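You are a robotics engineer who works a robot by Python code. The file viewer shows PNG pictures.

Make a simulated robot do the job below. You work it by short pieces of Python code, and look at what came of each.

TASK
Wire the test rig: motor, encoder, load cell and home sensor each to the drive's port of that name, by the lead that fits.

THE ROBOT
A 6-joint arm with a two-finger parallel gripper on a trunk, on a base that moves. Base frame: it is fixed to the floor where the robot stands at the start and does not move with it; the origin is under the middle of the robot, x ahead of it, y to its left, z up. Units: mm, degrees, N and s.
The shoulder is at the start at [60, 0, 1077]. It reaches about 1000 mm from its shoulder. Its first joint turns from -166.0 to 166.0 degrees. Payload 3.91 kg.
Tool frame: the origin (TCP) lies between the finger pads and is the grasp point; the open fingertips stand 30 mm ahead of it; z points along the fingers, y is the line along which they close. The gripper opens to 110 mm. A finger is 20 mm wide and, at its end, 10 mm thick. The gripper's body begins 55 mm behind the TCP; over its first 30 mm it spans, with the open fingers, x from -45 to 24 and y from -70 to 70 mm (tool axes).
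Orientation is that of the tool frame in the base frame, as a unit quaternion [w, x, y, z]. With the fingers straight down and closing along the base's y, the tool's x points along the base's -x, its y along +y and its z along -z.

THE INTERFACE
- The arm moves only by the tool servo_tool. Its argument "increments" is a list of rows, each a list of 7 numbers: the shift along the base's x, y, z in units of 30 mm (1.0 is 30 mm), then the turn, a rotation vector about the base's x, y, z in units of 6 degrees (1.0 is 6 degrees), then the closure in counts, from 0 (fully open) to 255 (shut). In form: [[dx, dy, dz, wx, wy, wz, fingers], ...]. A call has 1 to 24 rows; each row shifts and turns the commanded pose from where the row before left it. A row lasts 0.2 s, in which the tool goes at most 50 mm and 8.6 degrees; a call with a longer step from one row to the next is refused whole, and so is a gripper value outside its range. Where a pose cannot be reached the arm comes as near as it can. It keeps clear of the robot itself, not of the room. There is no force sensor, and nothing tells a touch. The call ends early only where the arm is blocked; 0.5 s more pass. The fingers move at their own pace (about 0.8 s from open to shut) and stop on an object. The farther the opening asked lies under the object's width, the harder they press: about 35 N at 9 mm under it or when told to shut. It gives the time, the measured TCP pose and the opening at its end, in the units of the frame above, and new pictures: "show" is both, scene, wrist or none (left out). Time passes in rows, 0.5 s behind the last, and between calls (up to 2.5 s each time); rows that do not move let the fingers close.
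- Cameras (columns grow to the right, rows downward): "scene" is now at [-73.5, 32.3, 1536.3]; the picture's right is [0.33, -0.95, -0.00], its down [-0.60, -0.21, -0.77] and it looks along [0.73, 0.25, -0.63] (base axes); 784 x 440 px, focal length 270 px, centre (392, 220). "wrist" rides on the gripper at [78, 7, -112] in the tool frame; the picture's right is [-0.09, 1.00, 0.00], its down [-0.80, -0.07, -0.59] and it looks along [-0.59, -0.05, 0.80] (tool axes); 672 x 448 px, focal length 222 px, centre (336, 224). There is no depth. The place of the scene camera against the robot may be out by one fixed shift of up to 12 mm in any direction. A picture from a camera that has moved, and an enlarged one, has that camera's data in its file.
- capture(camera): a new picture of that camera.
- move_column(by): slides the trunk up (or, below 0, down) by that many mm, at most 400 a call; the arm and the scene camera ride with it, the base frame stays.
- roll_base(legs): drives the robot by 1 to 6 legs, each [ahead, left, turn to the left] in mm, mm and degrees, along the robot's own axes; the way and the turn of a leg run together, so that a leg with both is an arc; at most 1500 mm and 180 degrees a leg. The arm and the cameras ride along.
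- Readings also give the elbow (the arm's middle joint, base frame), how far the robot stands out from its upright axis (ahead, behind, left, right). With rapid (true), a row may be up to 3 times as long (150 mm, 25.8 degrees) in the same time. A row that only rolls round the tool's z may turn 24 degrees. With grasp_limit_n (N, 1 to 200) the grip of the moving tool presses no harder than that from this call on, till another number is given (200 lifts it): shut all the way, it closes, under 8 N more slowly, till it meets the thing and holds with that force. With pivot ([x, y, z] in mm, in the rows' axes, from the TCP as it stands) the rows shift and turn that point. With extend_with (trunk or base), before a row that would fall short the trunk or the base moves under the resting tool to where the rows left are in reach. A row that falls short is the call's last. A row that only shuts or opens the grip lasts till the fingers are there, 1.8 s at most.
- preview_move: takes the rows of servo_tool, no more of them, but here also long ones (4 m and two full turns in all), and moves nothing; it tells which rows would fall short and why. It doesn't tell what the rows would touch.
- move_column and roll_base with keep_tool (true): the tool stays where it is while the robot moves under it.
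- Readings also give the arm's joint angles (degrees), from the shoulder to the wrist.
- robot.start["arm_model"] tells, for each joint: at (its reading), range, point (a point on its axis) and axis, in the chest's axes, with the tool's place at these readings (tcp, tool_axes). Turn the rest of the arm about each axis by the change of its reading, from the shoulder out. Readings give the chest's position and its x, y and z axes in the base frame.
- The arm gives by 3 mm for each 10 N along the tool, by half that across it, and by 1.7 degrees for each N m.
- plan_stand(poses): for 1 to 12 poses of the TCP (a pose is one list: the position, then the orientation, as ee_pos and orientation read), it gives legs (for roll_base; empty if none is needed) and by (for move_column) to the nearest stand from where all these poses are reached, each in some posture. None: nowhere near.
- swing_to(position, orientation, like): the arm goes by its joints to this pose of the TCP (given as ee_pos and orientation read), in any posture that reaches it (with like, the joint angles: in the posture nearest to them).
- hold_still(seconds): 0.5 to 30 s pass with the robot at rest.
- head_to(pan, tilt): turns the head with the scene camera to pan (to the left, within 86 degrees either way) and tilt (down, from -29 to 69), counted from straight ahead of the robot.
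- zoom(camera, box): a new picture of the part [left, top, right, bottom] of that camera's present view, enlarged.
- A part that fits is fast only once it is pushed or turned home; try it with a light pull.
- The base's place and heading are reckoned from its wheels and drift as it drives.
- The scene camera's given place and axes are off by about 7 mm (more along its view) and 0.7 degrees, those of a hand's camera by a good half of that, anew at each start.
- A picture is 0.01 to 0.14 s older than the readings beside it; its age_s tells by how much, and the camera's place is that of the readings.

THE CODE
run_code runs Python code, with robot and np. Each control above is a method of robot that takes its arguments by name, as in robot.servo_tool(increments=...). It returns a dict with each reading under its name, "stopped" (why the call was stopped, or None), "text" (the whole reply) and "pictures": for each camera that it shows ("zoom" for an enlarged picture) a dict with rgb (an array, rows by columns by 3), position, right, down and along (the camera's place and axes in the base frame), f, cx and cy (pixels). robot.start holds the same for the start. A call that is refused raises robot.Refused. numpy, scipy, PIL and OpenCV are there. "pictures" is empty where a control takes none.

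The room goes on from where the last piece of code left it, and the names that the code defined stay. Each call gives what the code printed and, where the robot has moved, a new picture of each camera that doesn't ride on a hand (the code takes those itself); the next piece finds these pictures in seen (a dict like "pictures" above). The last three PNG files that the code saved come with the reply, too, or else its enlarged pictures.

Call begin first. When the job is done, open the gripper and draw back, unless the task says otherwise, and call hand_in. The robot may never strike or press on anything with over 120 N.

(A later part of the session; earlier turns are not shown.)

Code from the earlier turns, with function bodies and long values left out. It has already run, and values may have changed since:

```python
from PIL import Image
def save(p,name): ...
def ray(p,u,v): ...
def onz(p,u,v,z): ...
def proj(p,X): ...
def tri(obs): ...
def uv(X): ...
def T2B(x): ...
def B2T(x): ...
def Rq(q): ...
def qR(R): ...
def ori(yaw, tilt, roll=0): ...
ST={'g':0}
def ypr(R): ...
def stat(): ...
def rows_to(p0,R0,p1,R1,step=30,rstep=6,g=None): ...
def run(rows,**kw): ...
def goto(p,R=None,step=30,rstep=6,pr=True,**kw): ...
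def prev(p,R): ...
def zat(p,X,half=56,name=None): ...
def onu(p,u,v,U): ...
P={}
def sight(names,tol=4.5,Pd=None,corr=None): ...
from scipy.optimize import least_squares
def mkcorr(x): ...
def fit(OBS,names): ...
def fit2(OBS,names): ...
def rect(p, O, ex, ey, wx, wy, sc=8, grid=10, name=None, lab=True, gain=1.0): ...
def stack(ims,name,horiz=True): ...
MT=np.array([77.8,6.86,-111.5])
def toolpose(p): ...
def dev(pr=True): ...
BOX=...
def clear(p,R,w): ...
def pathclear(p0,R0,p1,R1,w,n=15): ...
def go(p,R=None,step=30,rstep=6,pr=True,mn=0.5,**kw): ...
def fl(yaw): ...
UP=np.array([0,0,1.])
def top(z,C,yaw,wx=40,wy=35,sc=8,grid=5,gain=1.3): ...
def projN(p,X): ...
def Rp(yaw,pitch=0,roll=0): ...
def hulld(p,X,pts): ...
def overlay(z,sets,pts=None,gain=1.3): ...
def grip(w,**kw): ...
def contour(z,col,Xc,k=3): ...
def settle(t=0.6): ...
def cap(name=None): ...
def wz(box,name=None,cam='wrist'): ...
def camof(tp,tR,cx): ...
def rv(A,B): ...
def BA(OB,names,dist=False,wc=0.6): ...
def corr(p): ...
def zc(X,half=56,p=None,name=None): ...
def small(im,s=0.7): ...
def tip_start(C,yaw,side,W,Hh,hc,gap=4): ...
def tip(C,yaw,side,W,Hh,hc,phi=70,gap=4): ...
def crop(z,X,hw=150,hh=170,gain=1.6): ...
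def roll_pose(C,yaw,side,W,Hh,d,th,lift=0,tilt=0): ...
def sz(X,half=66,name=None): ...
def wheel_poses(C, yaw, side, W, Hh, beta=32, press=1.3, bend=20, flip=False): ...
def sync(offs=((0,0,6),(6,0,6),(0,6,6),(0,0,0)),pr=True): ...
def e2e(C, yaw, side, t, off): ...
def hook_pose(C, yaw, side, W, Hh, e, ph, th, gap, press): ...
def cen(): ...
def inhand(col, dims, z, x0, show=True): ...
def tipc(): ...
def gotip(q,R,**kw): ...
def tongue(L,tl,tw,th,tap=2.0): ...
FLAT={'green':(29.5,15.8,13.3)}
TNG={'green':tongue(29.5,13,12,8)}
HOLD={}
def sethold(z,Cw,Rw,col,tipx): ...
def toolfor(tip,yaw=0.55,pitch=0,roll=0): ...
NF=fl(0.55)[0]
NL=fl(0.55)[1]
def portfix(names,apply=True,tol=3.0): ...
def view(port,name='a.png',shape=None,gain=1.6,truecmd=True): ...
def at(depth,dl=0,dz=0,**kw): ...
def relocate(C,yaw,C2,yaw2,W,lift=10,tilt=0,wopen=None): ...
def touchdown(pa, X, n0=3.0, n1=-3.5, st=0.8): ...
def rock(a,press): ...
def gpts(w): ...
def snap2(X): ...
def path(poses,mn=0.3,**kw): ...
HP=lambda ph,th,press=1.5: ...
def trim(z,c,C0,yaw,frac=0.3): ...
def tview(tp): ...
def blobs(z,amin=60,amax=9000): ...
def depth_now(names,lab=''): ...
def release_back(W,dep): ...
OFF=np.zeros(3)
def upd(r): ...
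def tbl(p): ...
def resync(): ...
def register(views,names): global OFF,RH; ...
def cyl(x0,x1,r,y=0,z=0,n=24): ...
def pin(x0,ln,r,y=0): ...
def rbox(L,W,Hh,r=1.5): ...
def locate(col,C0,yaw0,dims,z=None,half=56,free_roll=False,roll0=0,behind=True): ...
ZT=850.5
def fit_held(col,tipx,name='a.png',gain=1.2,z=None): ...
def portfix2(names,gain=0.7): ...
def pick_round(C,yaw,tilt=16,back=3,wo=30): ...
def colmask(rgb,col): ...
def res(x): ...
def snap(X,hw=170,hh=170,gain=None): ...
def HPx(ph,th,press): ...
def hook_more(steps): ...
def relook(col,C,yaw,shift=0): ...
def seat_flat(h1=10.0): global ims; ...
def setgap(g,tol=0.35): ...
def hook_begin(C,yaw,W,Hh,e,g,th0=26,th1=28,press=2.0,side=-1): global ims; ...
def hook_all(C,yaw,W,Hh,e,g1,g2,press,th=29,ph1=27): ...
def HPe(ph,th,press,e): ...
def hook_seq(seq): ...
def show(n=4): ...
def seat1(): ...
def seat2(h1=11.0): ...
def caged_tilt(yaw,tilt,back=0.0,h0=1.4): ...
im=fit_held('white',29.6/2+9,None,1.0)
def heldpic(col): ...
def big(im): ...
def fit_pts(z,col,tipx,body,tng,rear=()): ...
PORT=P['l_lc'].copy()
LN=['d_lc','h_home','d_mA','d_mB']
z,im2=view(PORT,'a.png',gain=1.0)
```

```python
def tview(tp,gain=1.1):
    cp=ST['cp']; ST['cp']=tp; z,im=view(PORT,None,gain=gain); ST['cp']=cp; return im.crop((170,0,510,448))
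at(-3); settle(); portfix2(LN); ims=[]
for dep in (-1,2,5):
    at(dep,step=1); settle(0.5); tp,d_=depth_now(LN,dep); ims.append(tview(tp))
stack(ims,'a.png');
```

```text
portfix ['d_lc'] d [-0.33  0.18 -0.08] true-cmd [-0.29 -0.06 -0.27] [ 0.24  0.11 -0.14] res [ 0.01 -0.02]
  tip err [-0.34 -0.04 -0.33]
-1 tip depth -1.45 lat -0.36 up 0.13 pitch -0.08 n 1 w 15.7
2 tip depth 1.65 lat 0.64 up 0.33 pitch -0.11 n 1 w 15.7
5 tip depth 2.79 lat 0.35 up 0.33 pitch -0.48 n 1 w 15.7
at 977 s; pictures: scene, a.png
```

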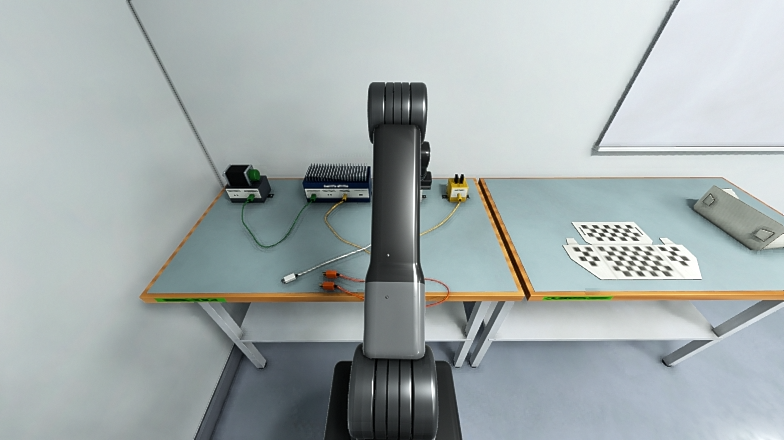

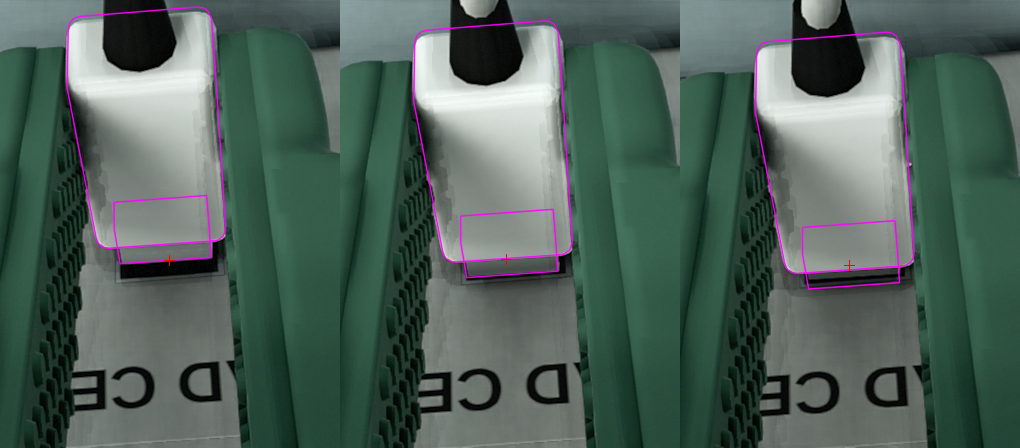

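```python
ims=[]
for dep in (8,11,13,14.5,10,7.8):
    at(dep,step=1,mn=-4); settle(0.5); tp,d_=depth_now(LN,dep)
    if dep in (8,11,14.5,7.8): ims.append(tview(tp))
stack(ims,'a.png');
```

```text
8 tip depth 4.57 lat 0.53 up 0.28 pitch -0.75 n 1 w 15.7
11 tip depth 7.92 lat 0.11 up 0.42 pitch -0.69 n 1 w 15.7
13 tip depth 10.18 lat -0.24 up 0.10 pitch -0.88 n 0 w 15.7
14.5 tip depth 10.97 lat -0.23 up 0.12 pitch -1.05 n 0 w 15.7
10 tip depth 8.30 lat 0.33 up 0.29 pitch -0.50 n 1 w 15.7
7.8 tip depth 7.96 lat 0.13 up 0.64 pitch -0.13 n 1 w 15.7
at 985 s; pictures: scene, a.png
```

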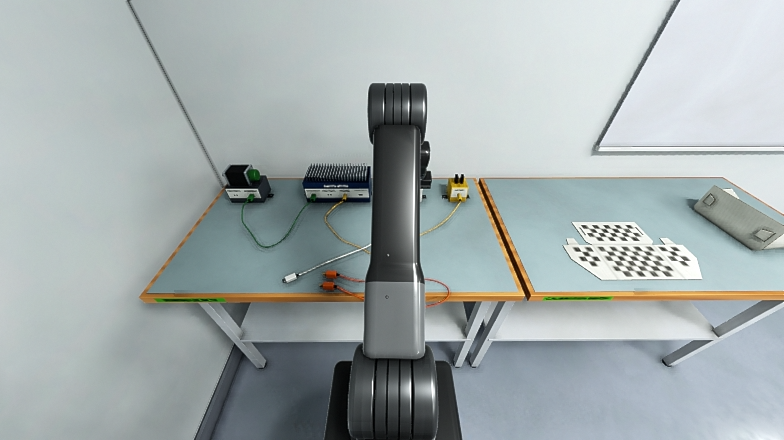

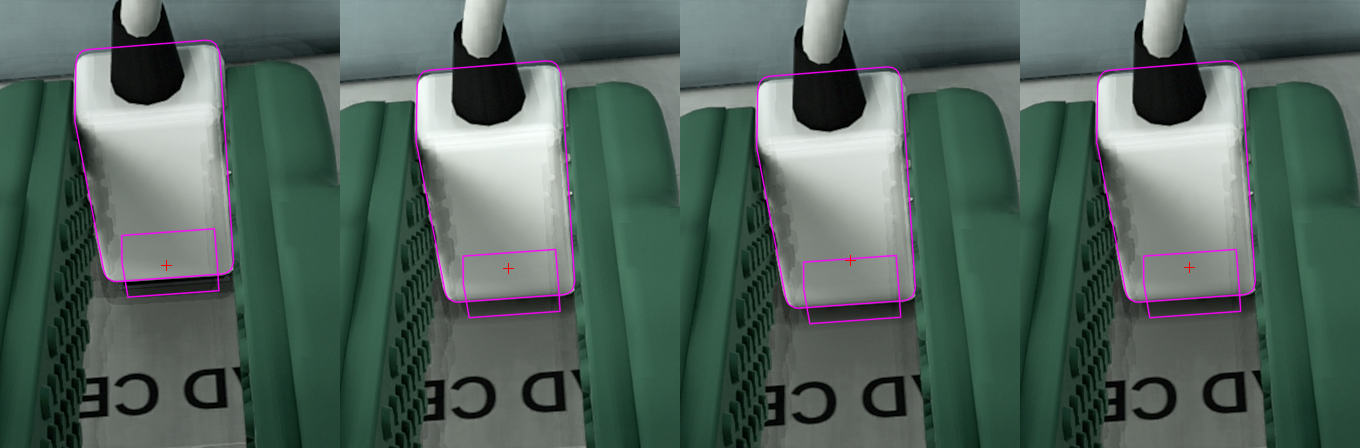

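```python
release_back(16,9.0)
def inspect(port,name=None,side=1):
    # camera placed in the plane of the face, looking along it
    yaw=-90*side; R=ori(yaw,0); cam=np.array(port)-NF*6+UP*260+NL*side*110
    pos=cam-R@MT; go([pos[0]-30,pos[1],max(pos[2],ST['cp'][2])],R,pr=False); go(pos,R,pr=False); settle()
    z=zc(port,56); im=rect(z,port+UP*6,-NL,NF,22,22,sc=9,grid=0,gain=1.2); 
    if name: im.save(name)
    return im
go([880,-446,1045],ori(0,5),pr=False)
a=inspect(P['l_lc']); b=inspect(P['h_home']); c=inspect(P['d_home']); stack([a,b,c],'a.png')
go([700,-200,1100],ori(0,-8),pr=False); grip(110); settle(); p=corr(cap('b.png'))
```

```text
at 1010 s; pictures: scene, a.png, b.png
```

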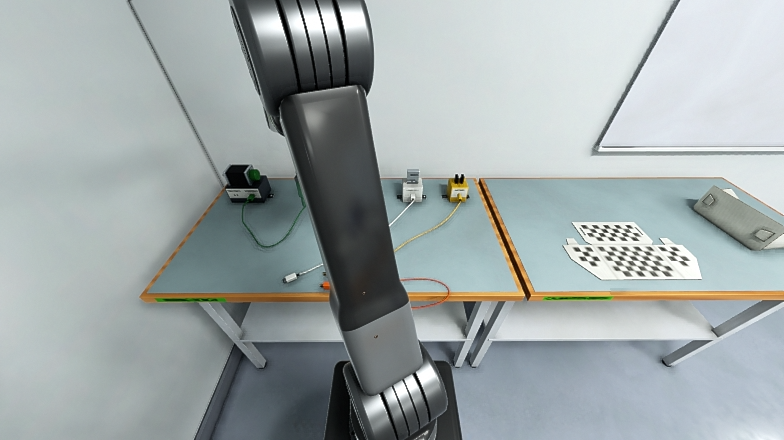

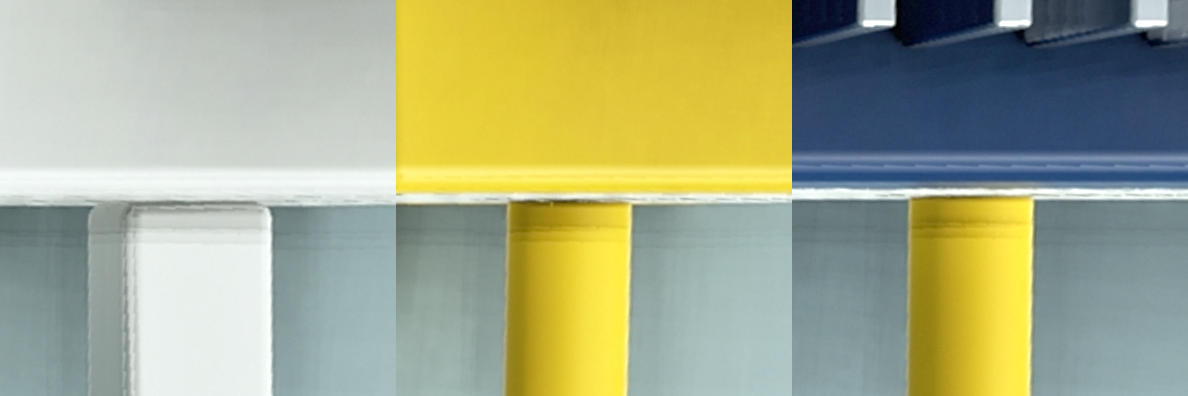

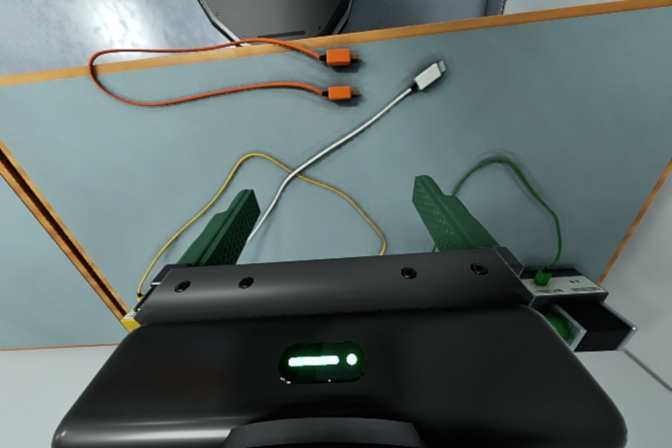

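```python
W2=onz(p,428,77,858); b=onz(p,412,89,858); yw=np.degrees(np.arctan2(W2[1]-b[1],W2[0]-b[0])); print(W2,yw)
grip(44); gotip([W2[0]+20,W2[1]-30,1000],ori(60,0),pr=False); gotip([W2[0],W2[1],ZT+35],ori(yw,0),pr=False); sync(); settle(); stat()
z=zc(W2,56); c1,y1,im1=locate('white',W2,yw,FLAT['white'],z=z); im1.save('a.png')
```

```text
[615.54 -68.83 858.  ] 120.93829922830884
sync [ 1.21  0.78 -0.5 ] [0.55 0.49 0.82] [-0.3   0.   -0.34]
t 1021.5 p [615.96 -68.47 914.6 ] ytr [120.76  -0.25   0.07] w 43.9 j [-48.7, 43.3, 0.0, 95.5, -0.3, 41.4, -71.3] stop None
white at [616.49 -68.89] 856.5 yaw 120.1 roll 0.0 med 0.69
at 1021 s; pictures: scene, a.png
```

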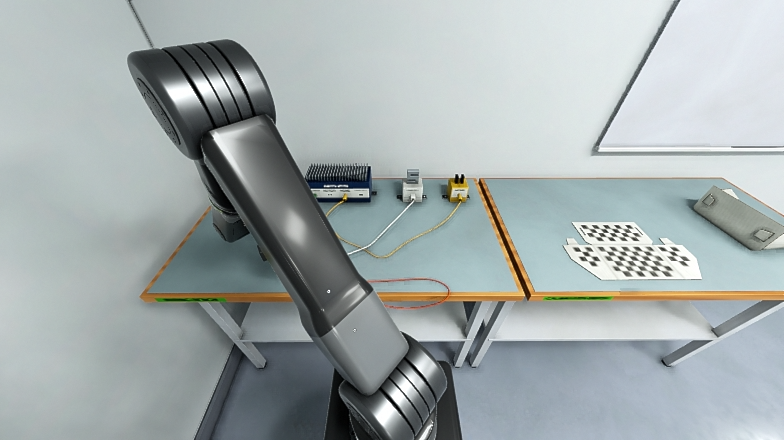

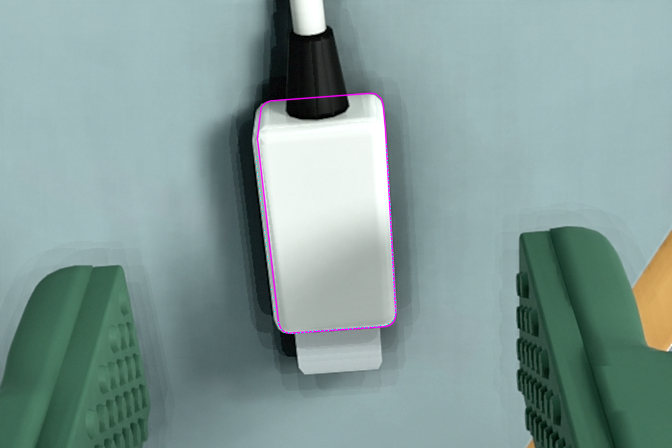

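```python
def pick_flat(col,C,yaw,tilt=18,back=2.5):
    L,W,Hh=FLAT[col]; f,l=fl(yaw); h=ZT+1.4+10*np.sin(np.radians(tilt)); grip(W+16)
    gotip(np.array([C[0],C[1],h+20])-f*back,ori(yaw,tilt),pr=False,step=10); sync(); settle()
    gotip(np.array([C[0],C[1],h])-f*back,ori(yaw,tilt),pr=False,step=4); settle()
    z0=heldpic(col)
    grip(0,grasp_limit_n=4); settle(0.6); print('light',ST['w']); grip(0,grasp_limit_n=35); settle(0.5); print('firm',ST['w'],ST['p']-ST['cp'])
    z=heldpic(col); stack([big(Image.fromarray(z['rgb'])),big(Image.fromarray(z0['rgb']))],'a.png'); return z
z=pick_flat('white',c1,y1)
```

```text
sync [-0.95 -0.75 -0.24] [0.45 0.66 0.6 ] [ 0.26 -0.21  0.08]
light 16.7
firm 15.6 [-0.47 -0.47  0.48]
at 1034 s; pictures: scene, a.png
```

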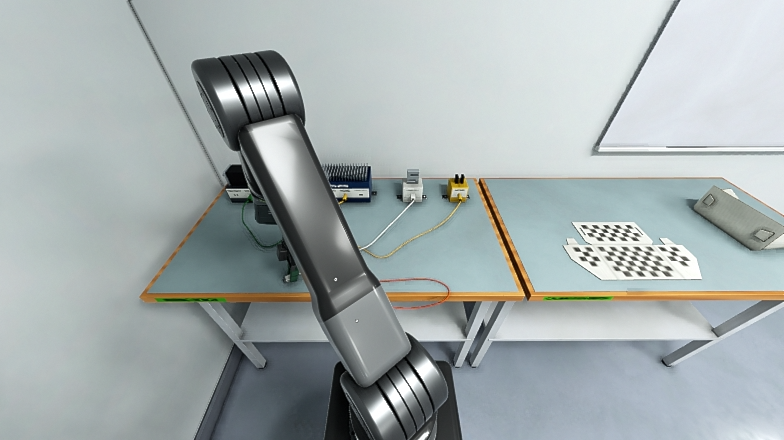

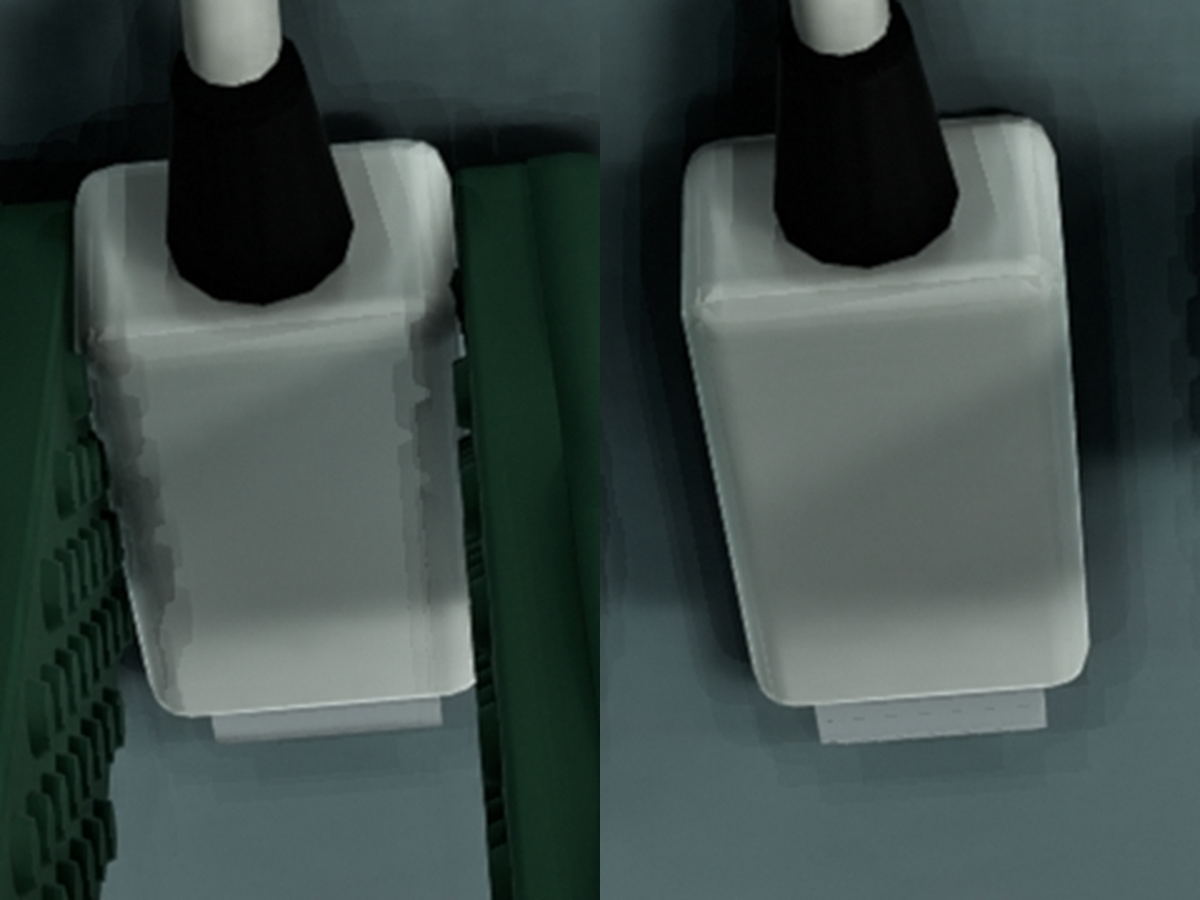

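```python
grip(19.3); settle(0.6); z0=heldpic('white'); print(ST['w'])
grip(0,grasp_limit_n=4); settle(0.6); z1=heldpic('white'); print(ST['w'])
grip(0,grasp_limit_n=35); settle(0.6); z=heldpic('white'); print(ST['w'],ST['p']-ST['cp'])
stack([big(Image.fromarray(q['rgb'])).crop((40,0,520,900)) for q in (z,z1,z0)],'a.png');
```

```text
18.7
16.0
16.0 [-0.43 -0.76  0.48]
at 1038 s; pictures: scene, a.png
```

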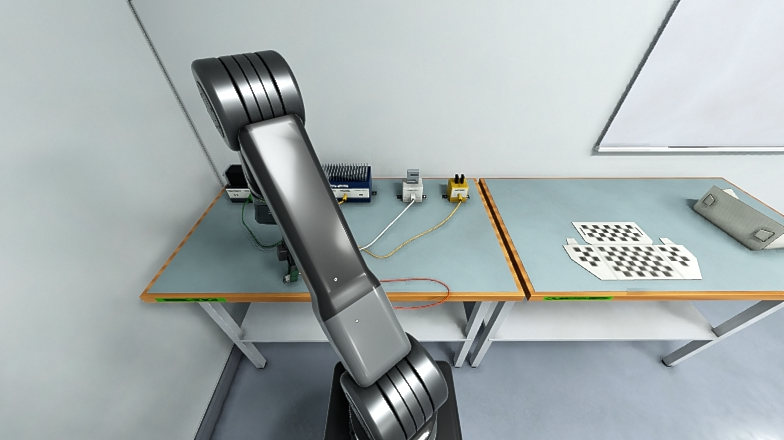

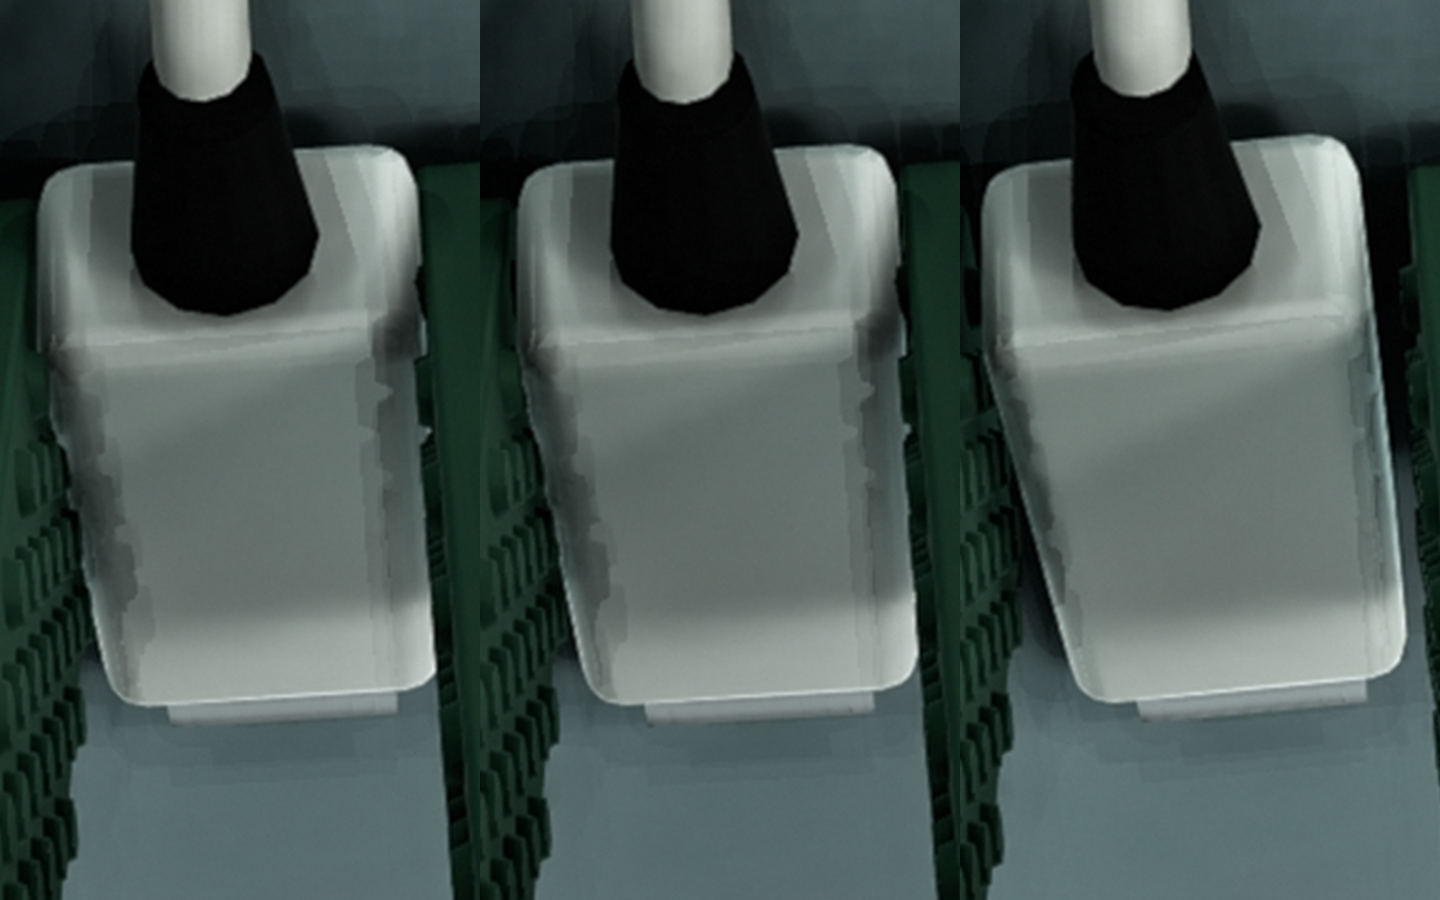

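```python
def fit_pitch(z,col,tipx,body,tng,rear,rearbias=3.0):
    cv=lambda a: np.array(a,float).reshape(-1,2)/2.5+[220,40]
    L,W,Hh=FLAT[col]; q=z['tp']+z['tR'][:,2]*30; C0=np.array([q[0],q[1],ZT]); yaw=ypr(z['tR'])[0]; f,l=fl(yaw)
    T=TNG[col] if isinstance(TNG[col],list) else [TNG[col]]
    def pose(x):
        a=np.radians(abs(x[2])); return C0+f*x[0]+l*x[1]+UP*(Hh/2*np.cos(a)+L/2*np.sin(a)),Rp(yaw,x[2])
    def res(x):
        Cw,Rw=pose(x); B=rbox(L,W,Hh)@Rw.T+Cw; out=list(hulld(z,B,cv(body)))+list(hulld(z,B,cv(rear))+rearbias)
        out+=list(np.min([hulld(z,t@Rw.T+Cw,cv(tng)) for t in T],0)); return np.array(out)
    s=least_squares(res,[3,0,-3]); print(s.x,s.fun)
    Cw,Rw=pose(s.x); sethold(z,Cw,Rw,col,tipx); HOLD['c']=z['tR'].T@(Cw-z['tp']); print('held',HOLD['c'])
    big(overlay(z,[rbox(L,W,Hh)@Rw.T+Cw]+[t@Rw.T+Cw for t in T],None,1.3)).save('a.png')
o=np.array([40,0])
fit_pitch(z,'white',29.6/2+9,np.array([(145,706),(280,697),(410,688),(105,660),(87,570)])+o,np.array([(185,725),(385,713),(168,715),(397,700)])+o,np.array([(90,165),(360,146)])+o,rearbias=3.5)
```

```text
[ 2.33 -0.17 -5.77] [-0.21  0.23  0.71  0.75 -0.08  0.77 -0.53 -0.8   0.36 -0.04  0.55]
held [-3.07 -0.16 28.11]
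at 1038 s; pictures: a.png
```

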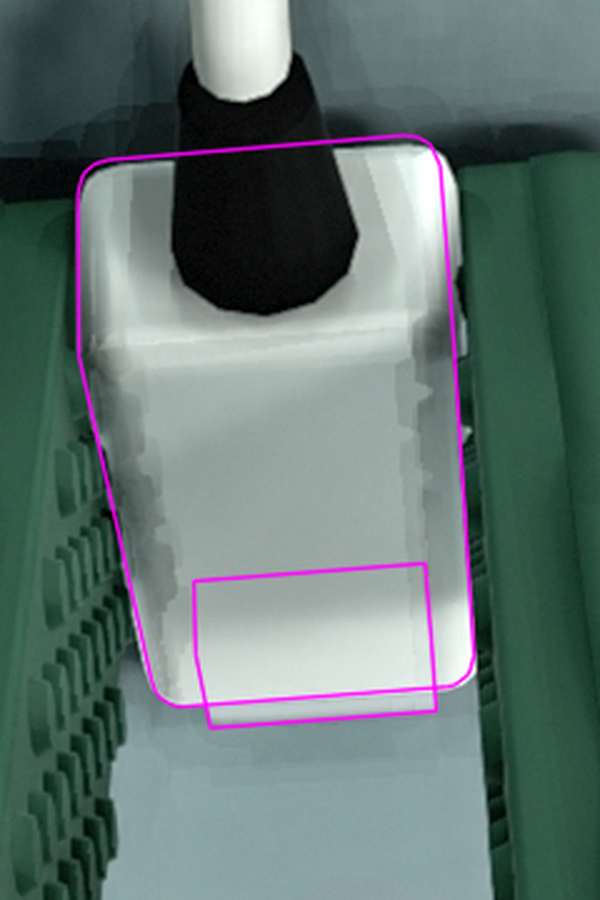

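```python
PORT=P['d_lc'].copy(); DL=['d_mA','d_mB','h_home']
f,l=fl(y1); go(ST['cp']+UP*8-f*2,step=4,pr=False); go(ST['cp']+UP*55-f*25,step=10,pr=False)
go(*toolfor([760,-90,935],80),step=14,rstep=4,pr=False)
go(*toolfor([880,-190,940],35),step=14,rstep=4,pr=False)
go(*toolfor(PORT-NF*45+UP*30),step=14,rstep=4,pr=False); go(*toolfor(PORT-NF*35),step=8,pr=False); at(-16,step=8); settle(); stat()
print(pathclear(*toolfor(PORT+NF*9),*toolfor(PORT+NF*9),16,1))
portfix(['d_lc']+DL); at(-11); settle(); portfix2(['d_lc']+DL)
z,im2=view(PORT,'a.png',gain=1.2); cap('b.png');
```

```text
t 1051.4 p [ 925.01 -246.45  913.7 ] ytr [ 0.66 23.98  0.07] w 16.0 j [-18.0, 56.0, 0.0, 73.9, -15.2, 27.8, 29.7] stop None
{'drive:f': 4.4, 'fins:f': 14.4, 'fins:b': 21.1}
portfix ['d_lc', 'd_mA', 'd_mB'] d [-0.11  0.34  0.21] true-cmd [-0.47  0.38 -0.2 ] [-0.1  -0.26  0.05] res [ 0.01  0.29 -0.13 -0.15  0.15 -0.1 ]
portfix ['d_lc', 'd_mA', 'd_mB'] d [-0.05 -0.37  0.12] true-cmd [-0.05 -0.53  0.25] [-0.14  0.25  0.05] res [-0.02  0.51 -0.06 -0.24  0.05 -0.15]
  tip err [-0.16 -0.56  0.09]
at 1053 s; pictures: scene, a.png, b.png
```

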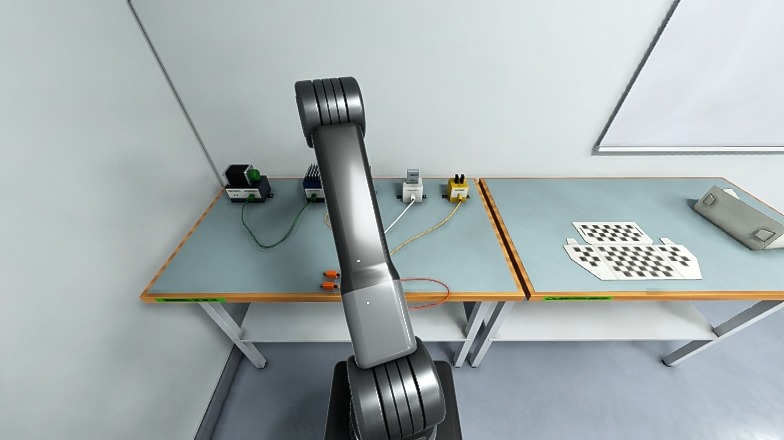

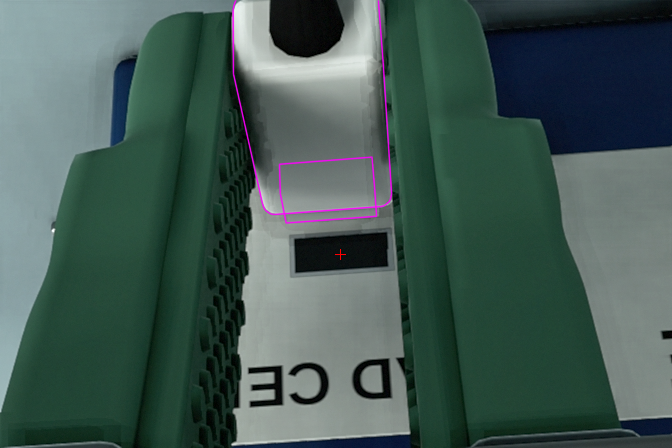

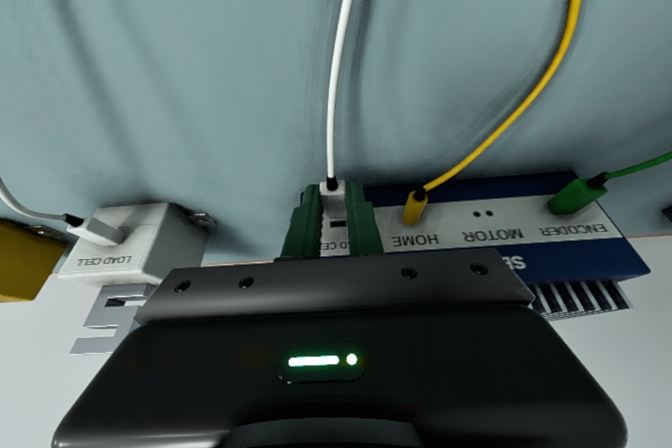

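```python
at(-3); settle(); portfix2(DL); ims=[]
for dep in (-1,2,5):
    at(dep,step=1); settle(0.5); tp,d_=depth_now(DL,dep); ims.append(tview(tp,1.4))
stack(ims,'a.png');
```

```text
portfix ['d_mA', 'd_mB'] d [ 0.03 -0.02 -0.13] true-cmd [0.35 0.26 0.03] [-0.1   0.11  0.06] res [-0.12 -0.04  0.11  0.04]
  tip err [ 0.3   0.25 -0.05]
-1 tip depth -1.16 lat 0.34 up -0.19 pitch -0.27 n 2 w 16.0
2 tip depth 1.81 lat 0.75 up -0.27 pitch -0.42 n 2 w 16.0
5 tip depth 3.52 lat 0.16 up -0.18 pitch -0.56 n 2 w 16.0
at 1059 s; pictures: scene, a.png
```

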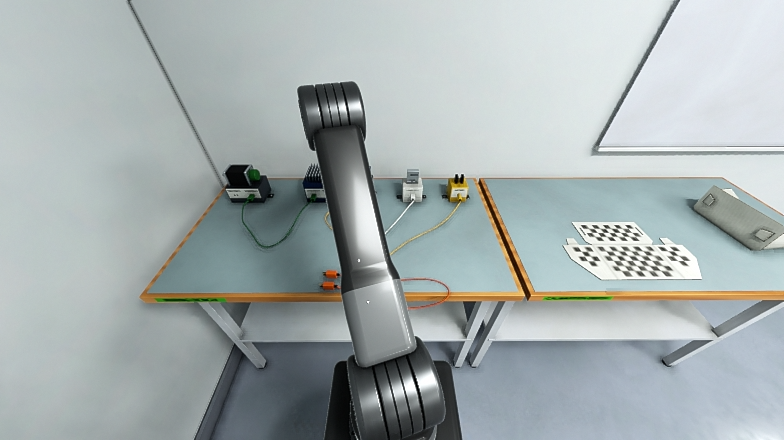

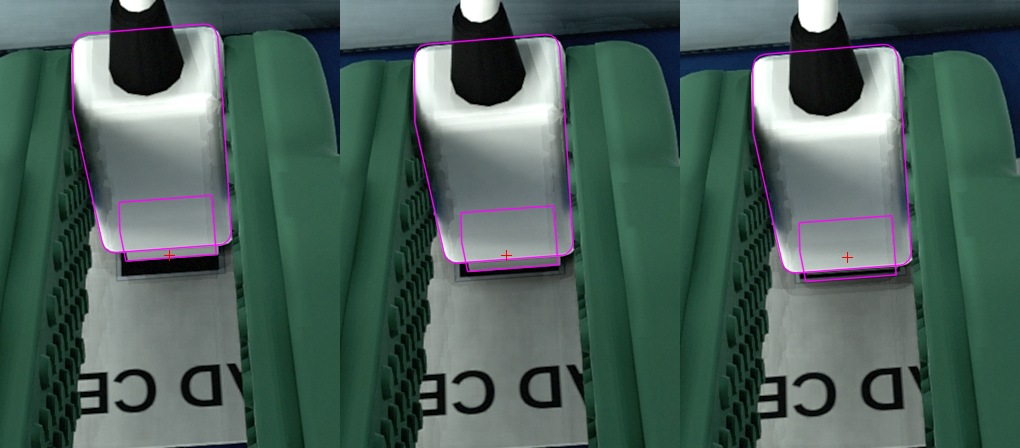

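```python
import inspect as _insp
for dep in (8,11,13,14.5,10,7.8):
    at(dep,step=1,mn=-4); settle(0.5); depth_now(DL,dep)
print(ST['p'],ST['cp'],ST['w'])
```

```text
8 tip depth 5.01 lat 0.25 up -0.29 pitch -0.75 n 2 w 16.0
11 tip depth 9.35 lat 0.12 up -0.18 pitch -0.63 n 2 w 16.0
13 tip depth 9.42 lat 0.14 up -0.19 pitch -0.69 n 2 w 16.0
14.5 tip depth 9.13 lat 0.03 up -0.19 pitch -0.94 n 2 w 16.0
10 tip depth 9.15 lat -0.03 up -0.08 pitch -0.35 n 2 w 16.0
7.8 tip depth 8.75 lat -0.29 up 0.28 pitch 0.02 n 2 w 16.0
[ 949.69 -247.1   915.1 ] [ 948.97 -246.26  914.47] 16.0
at 1068 s; pictures: scene, 2512_zoom.png, 2516_zoom.png, 2517_zoom.png
```

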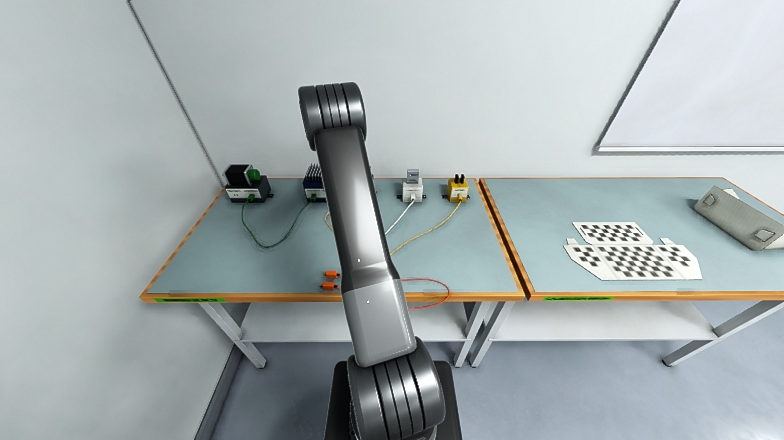

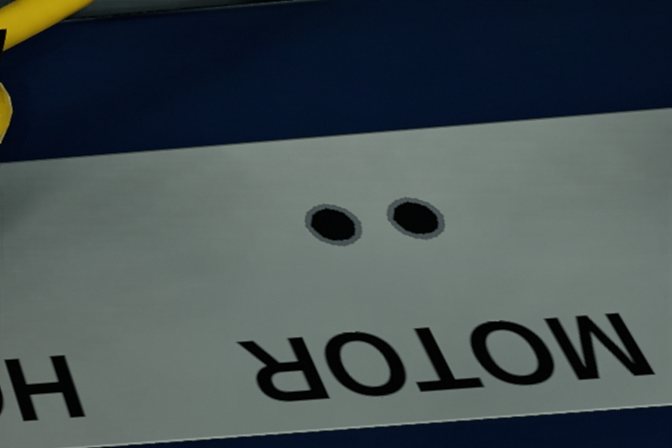

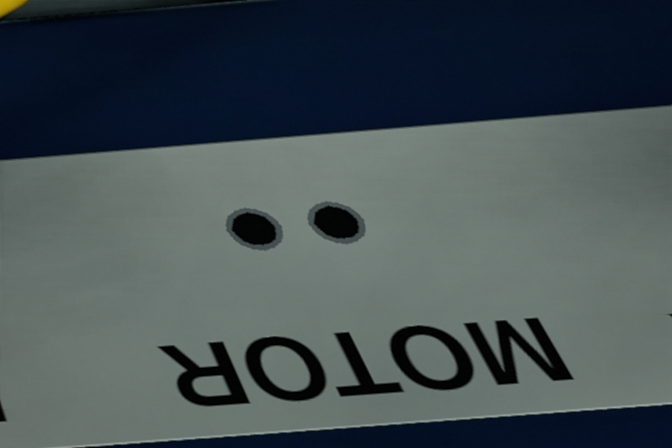

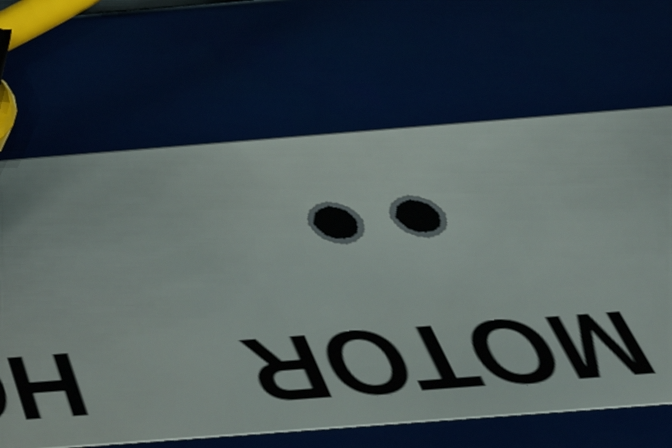

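```python
release_back(16,9.0)
print(ST['p'],ST['cp'],ST['w'])
import types
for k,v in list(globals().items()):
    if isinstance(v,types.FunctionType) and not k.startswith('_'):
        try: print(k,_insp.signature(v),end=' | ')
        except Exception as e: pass
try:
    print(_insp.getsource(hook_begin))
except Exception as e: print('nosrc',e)
```

```text
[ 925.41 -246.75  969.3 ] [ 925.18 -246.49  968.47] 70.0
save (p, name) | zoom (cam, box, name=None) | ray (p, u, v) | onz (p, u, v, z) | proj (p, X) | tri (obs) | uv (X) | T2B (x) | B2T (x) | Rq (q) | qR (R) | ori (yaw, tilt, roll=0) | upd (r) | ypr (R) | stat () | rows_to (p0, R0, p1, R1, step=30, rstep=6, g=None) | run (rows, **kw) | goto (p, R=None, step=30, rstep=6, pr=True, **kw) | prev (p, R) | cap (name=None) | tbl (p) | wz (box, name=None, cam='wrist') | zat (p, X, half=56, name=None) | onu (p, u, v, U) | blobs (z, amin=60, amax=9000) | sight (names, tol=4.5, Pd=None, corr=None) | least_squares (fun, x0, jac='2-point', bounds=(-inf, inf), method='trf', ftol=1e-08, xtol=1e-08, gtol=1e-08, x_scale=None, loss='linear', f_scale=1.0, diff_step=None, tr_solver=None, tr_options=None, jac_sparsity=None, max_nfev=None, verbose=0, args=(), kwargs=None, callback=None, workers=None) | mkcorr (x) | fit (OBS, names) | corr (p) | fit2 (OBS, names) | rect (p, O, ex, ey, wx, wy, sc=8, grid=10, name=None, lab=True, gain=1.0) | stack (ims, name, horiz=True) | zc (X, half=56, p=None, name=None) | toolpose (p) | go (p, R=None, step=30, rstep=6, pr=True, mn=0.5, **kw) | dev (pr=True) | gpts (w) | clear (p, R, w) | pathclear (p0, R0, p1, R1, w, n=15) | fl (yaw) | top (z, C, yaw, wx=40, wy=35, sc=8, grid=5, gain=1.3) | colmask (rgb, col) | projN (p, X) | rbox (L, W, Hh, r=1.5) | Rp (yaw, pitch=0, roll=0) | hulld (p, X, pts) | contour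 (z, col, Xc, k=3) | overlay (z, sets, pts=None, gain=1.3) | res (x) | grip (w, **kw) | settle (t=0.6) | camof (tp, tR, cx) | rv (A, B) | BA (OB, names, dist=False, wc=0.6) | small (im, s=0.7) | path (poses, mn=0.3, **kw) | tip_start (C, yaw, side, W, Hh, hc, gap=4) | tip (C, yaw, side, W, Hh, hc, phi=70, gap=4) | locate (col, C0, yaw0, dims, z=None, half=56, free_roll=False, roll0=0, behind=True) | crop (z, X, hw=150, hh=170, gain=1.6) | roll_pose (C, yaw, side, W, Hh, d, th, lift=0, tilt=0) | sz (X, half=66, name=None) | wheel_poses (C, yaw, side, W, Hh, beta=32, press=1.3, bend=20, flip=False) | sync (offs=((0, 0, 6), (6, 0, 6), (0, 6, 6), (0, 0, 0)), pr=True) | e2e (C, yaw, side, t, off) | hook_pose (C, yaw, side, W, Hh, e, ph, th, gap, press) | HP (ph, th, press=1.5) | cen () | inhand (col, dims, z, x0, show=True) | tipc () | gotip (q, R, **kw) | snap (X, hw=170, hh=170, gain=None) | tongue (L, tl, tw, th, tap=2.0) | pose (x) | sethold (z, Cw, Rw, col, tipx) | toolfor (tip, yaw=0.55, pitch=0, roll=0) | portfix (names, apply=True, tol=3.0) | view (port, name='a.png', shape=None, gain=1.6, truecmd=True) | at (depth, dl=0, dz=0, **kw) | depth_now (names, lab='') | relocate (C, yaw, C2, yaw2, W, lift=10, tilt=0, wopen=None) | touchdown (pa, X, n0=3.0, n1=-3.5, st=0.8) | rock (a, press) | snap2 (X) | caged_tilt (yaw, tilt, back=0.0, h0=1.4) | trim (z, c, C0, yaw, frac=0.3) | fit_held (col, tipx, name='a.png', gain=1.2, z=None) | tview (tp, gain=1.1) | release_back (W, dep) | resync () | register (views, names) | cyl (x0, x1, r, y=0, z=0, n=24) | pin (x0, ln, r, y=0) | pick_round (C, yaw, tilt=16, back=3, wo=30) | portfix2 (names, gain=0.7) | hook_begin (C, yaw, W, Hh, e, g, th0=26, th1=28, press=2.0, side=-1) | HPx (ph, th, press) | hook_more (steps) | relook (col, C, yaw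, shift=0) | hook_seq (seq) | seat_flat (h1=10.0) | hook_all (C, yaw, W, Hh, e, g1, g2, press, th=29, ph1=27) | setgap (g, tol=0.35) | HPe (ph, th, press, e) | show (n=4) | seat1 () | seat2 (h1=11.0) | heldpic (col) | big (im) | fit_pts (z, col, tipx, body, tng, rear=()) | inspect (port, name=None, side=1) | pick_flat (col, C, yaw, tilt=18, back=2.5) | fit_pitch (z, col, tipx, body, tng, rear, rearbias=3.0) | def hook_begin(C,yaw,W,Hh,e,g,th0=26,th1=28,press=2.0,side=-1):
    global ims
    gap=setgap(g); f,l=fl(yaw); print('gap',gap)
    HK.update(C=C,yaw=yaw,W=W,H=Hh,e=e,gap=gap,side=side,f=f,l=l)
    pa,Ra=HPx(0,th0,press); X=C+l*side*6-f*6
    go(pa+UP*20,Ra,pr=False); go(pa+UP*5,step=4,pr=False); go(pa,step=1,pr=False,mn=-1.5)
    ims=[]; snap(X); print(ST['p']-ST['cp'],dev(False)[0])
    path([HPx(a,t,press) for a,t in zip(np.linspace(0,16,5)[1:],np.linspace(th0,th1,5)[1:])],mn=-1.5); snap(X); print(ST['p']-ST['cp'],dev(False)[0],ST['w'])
at 1074 s; pictures: scene
```

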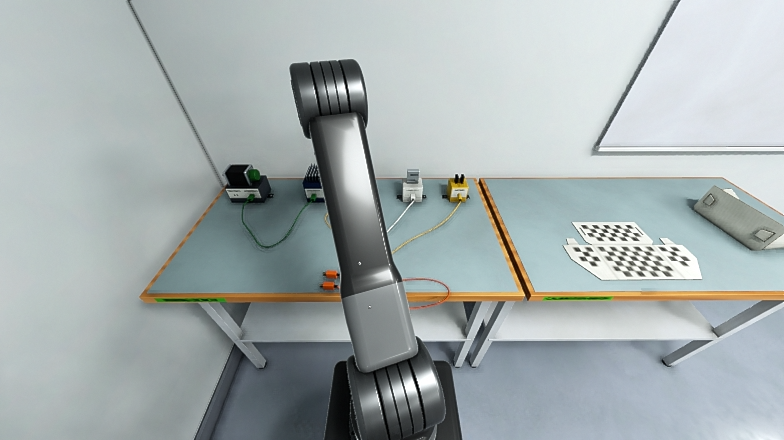

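```python
print(BOX)
p=ST['cp'].copy(); go([p[0]-20,p[1],1045],ori(0,0))
im=inspect(P['d_lc'],'a.png')
```

```text
{'drive': ([976, -279, 800], [1070, -32, 948]), 'fins': ([986, -266, 800], [1062, -46, 970]), 'mbase': ([973, 138, 800], [1065, 268, 925]), 'motor': ([984, 148, 800], [1055, 282, 992]), 'lc': ([980, -487, 800], [1055, -410, 927]), 'lcS': ([1000, -475, 800], [1035, -422, 985]), 'home': ([982, -665, 800], [1055, -590, 927]), 'fork': ([1000, -650, 800], [1035, -605, 960]), 'table': ([555, -2000, 800], [1140, 350, 850]), 'wall': ([1140, -2000, 0], [1300, 600, 3000]), 'lwall': ([-500, 440, 0], [1300, 600, 3000])}
t 1075.1 p [ 904.73 -245.52 1044.3 ] ytr [ 0.03 -0.22  0.07] w 70.0 j [-16.4, 52.0, 0.0, 50.8, 0.2, 77.4, 16.7] stop None
at 1080 s; pictures: scene, a.png
```

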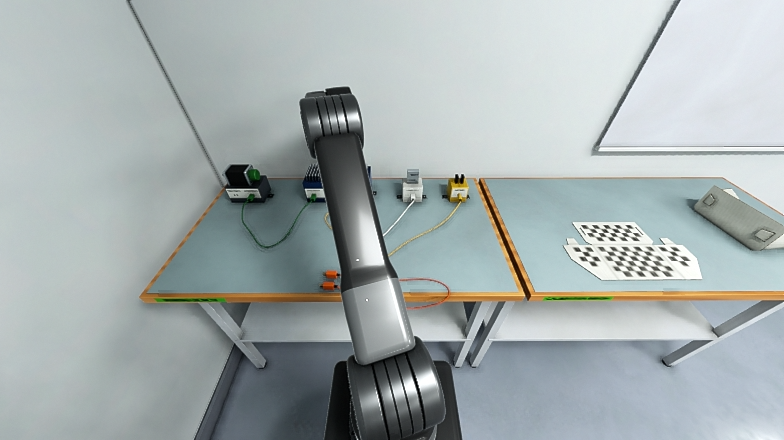

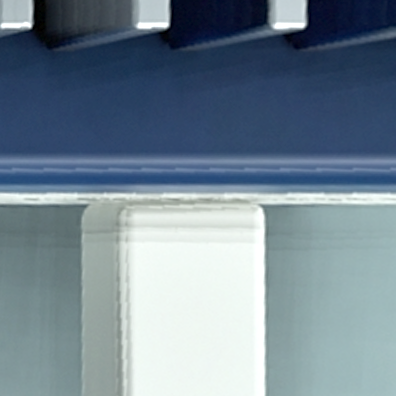

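```python
p=ST['cp'].copy(); go([850,-250,1080],ori(-45,0),pr=False); go([760,-300,1080],ori(0,0))
r=upd(robot.roll_base(legs=[[0,330,0]])); print(r['text'])
resync(); stat(); print(ST['cp'],ypr(ST['cR']))
```

```text
t 1083.9 p [ 760.06 -299.76 1080.2 ] ytr [-0.08 -0.22  0.07] w 70.0 j [-15.3, 31.4, 0.0, 81.0, 0.2, 67.7, 15.6] stop None
t: 1086.3
ee_pos: [578.9, 485.1, 1080.0]
orientation: [-0.003, -0.324, 0.946, -0.001]
grip_width: 70.0
joint angles: [-15.2, 31.4, 0.0, 80.9, 0.2, 67.9, 15.7]
elbow: [341.5, 272.4, 1469.4]
trunk travel left (down, up): [-492.0, 48.0]
robot x, y, heading: [187.0, 85.5, 38.7]
stands out: [601.0, 280.0, 280.0, 280.0]
chest position: [187.1, 88.5, 1076.9]
chest axes: [[0.7837, 0.6212, -0.0011], [-0.6212, 0.7837, -0.0005], [0.0006, 0.0011, 1.0]]
head pan, tilt: [-0.1, 42.0]
sync [-0.41  0.18  1.16] [0.22 0.55 0.52] [ 0.06 -0.01  0.01]
t 1090.0 p [ 758.3    40.71 1081.  ] ytr [ 0.03 -0.22  0.07] w 70.0 j [-15.2, 31.4, 0.0, 81.0, 0.2, 67.8, 15.7] stop None
[ 758.68   39.73 1080.77] [ 0.07 -0.27  0.08]
at 1090 s; pictures: scene
```

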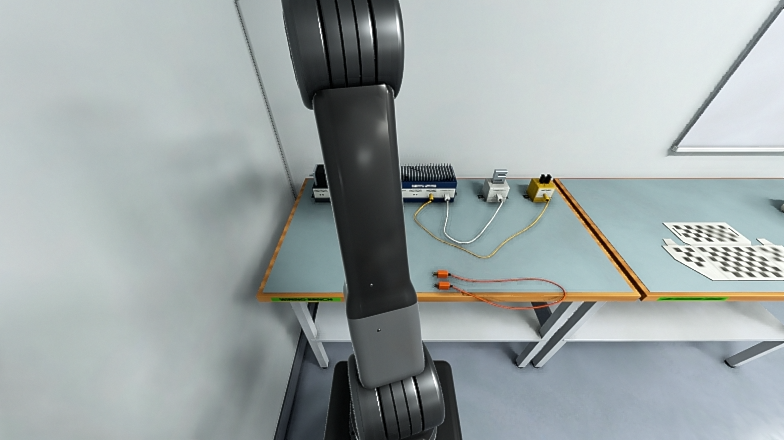

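```python
views=[((860,200,1000),(0,20)),((885,235,975),(0,20)),((870,60,1010),(0,20)),((860,-100,990),(0,20)),((890,-126,965),(0,20))]
register(views,['d_mA','d_mB','m_A','m_B'])
print(OFF); sync(); portfix(['d_mA','d_mB'],apply=False); cap('a.png')
```

```text
(860, 200, 1000) ['d_mA', 'd_mB', 'm_A', 'm_B']
(885, 235, 975) ['d_mA', 'd_mB', 'm_A', 'm_B']
(870, 60, 1010) ['d_mA', 'd_mB', 'm_A', 'm_B']
(860, -100, 990) ['d_mA', 'd_mB', 'm_A', 'm_B']
(890, -126, 965) ['d_mA', 'd_mB']
reg [ 1.5  11.05  0.09 -0.13] rms 0.5761774498018017
[2.55 1.73 0.  ]
sync [0.37 0.74 0.46] [0.41 0.73 0.54] [-0.11  0.26 -0.21]
portfix ['d_mA', 'd_mB'] d [-0.06 -0.51 -0.13] true-cmd [-0.34 -0.91 -0.01] [ 0.02 -0.01  0.04] res [-0.09  0.05  0.05 -0.06]
at 1103 s; pictures: scene, a.png
```

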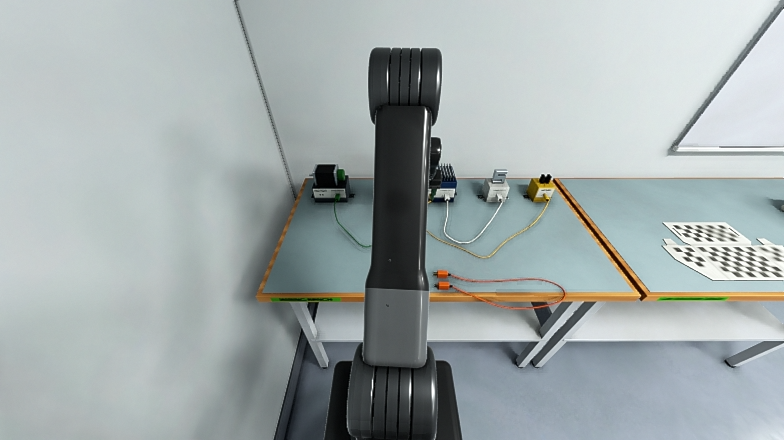

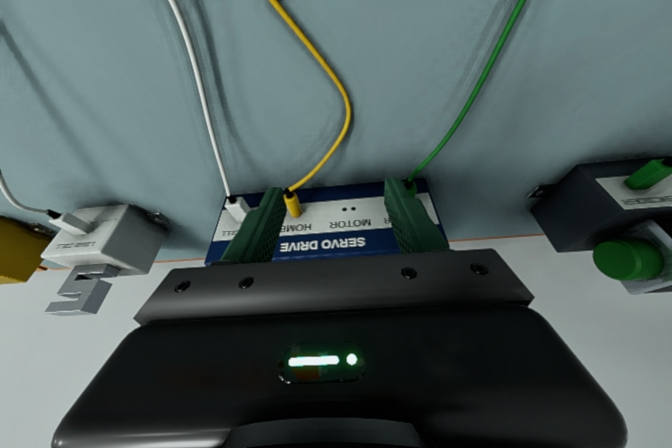

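```python
go([800,-130,1010],ori(0,0),pr=False)
O1=np.array([625,-195,ZT+10.]); O2=np.array([585,-195,ZT+10.])
grip(90)
gotip([640,-190,ZT+60],ori(0,0)); sync(); settle()
zA1=zc(O1,56); zA2=zc(O2,56); pA=corr(cap())
gotip([612,-180,ZT+60],ori(90,0)); sync(); settle()
zB1=zc(O1,56); zB2=zc(O2,56); pB=corr(cap())
stack([stack([Image.fromarray(zA1['rgb']),Image.fromarray(zA2['rgb'])],'a.png'),stack([Image.fromarray(zB1['rgb']),Image.fromarray(zB2['rgb'])],'a.png')],'a.png',False)
save(pB,'b.png')
```

```text
t 1107.0 p [ 638.92 -190.43  940.2 ] ytr [0.19 0.11 0.33] w 89.8 j [12.7, 35.4, 0.0, 105.5, 0.5, 38.9, -12.7] stop None
sync [-0.9  -0.53 -0.19] [0.18 0.59 0.45] [ 0.24 -0.19  0.11]
t 1113.8 p [ 611.62 -178.95  940.5 ] ytr [90.07  0.31 -0.11] w 89.8 j [12.0, 33.0, 0.0, 110.2, 0.4, 36.8, -101.9] stop None
sync [-0.7   0.07 -0.2 ] [0.3  0.4  0.36] [ 0.22 -0.08 -0.02]
at 1117 s; pictures: scene, a.png, b.png
```

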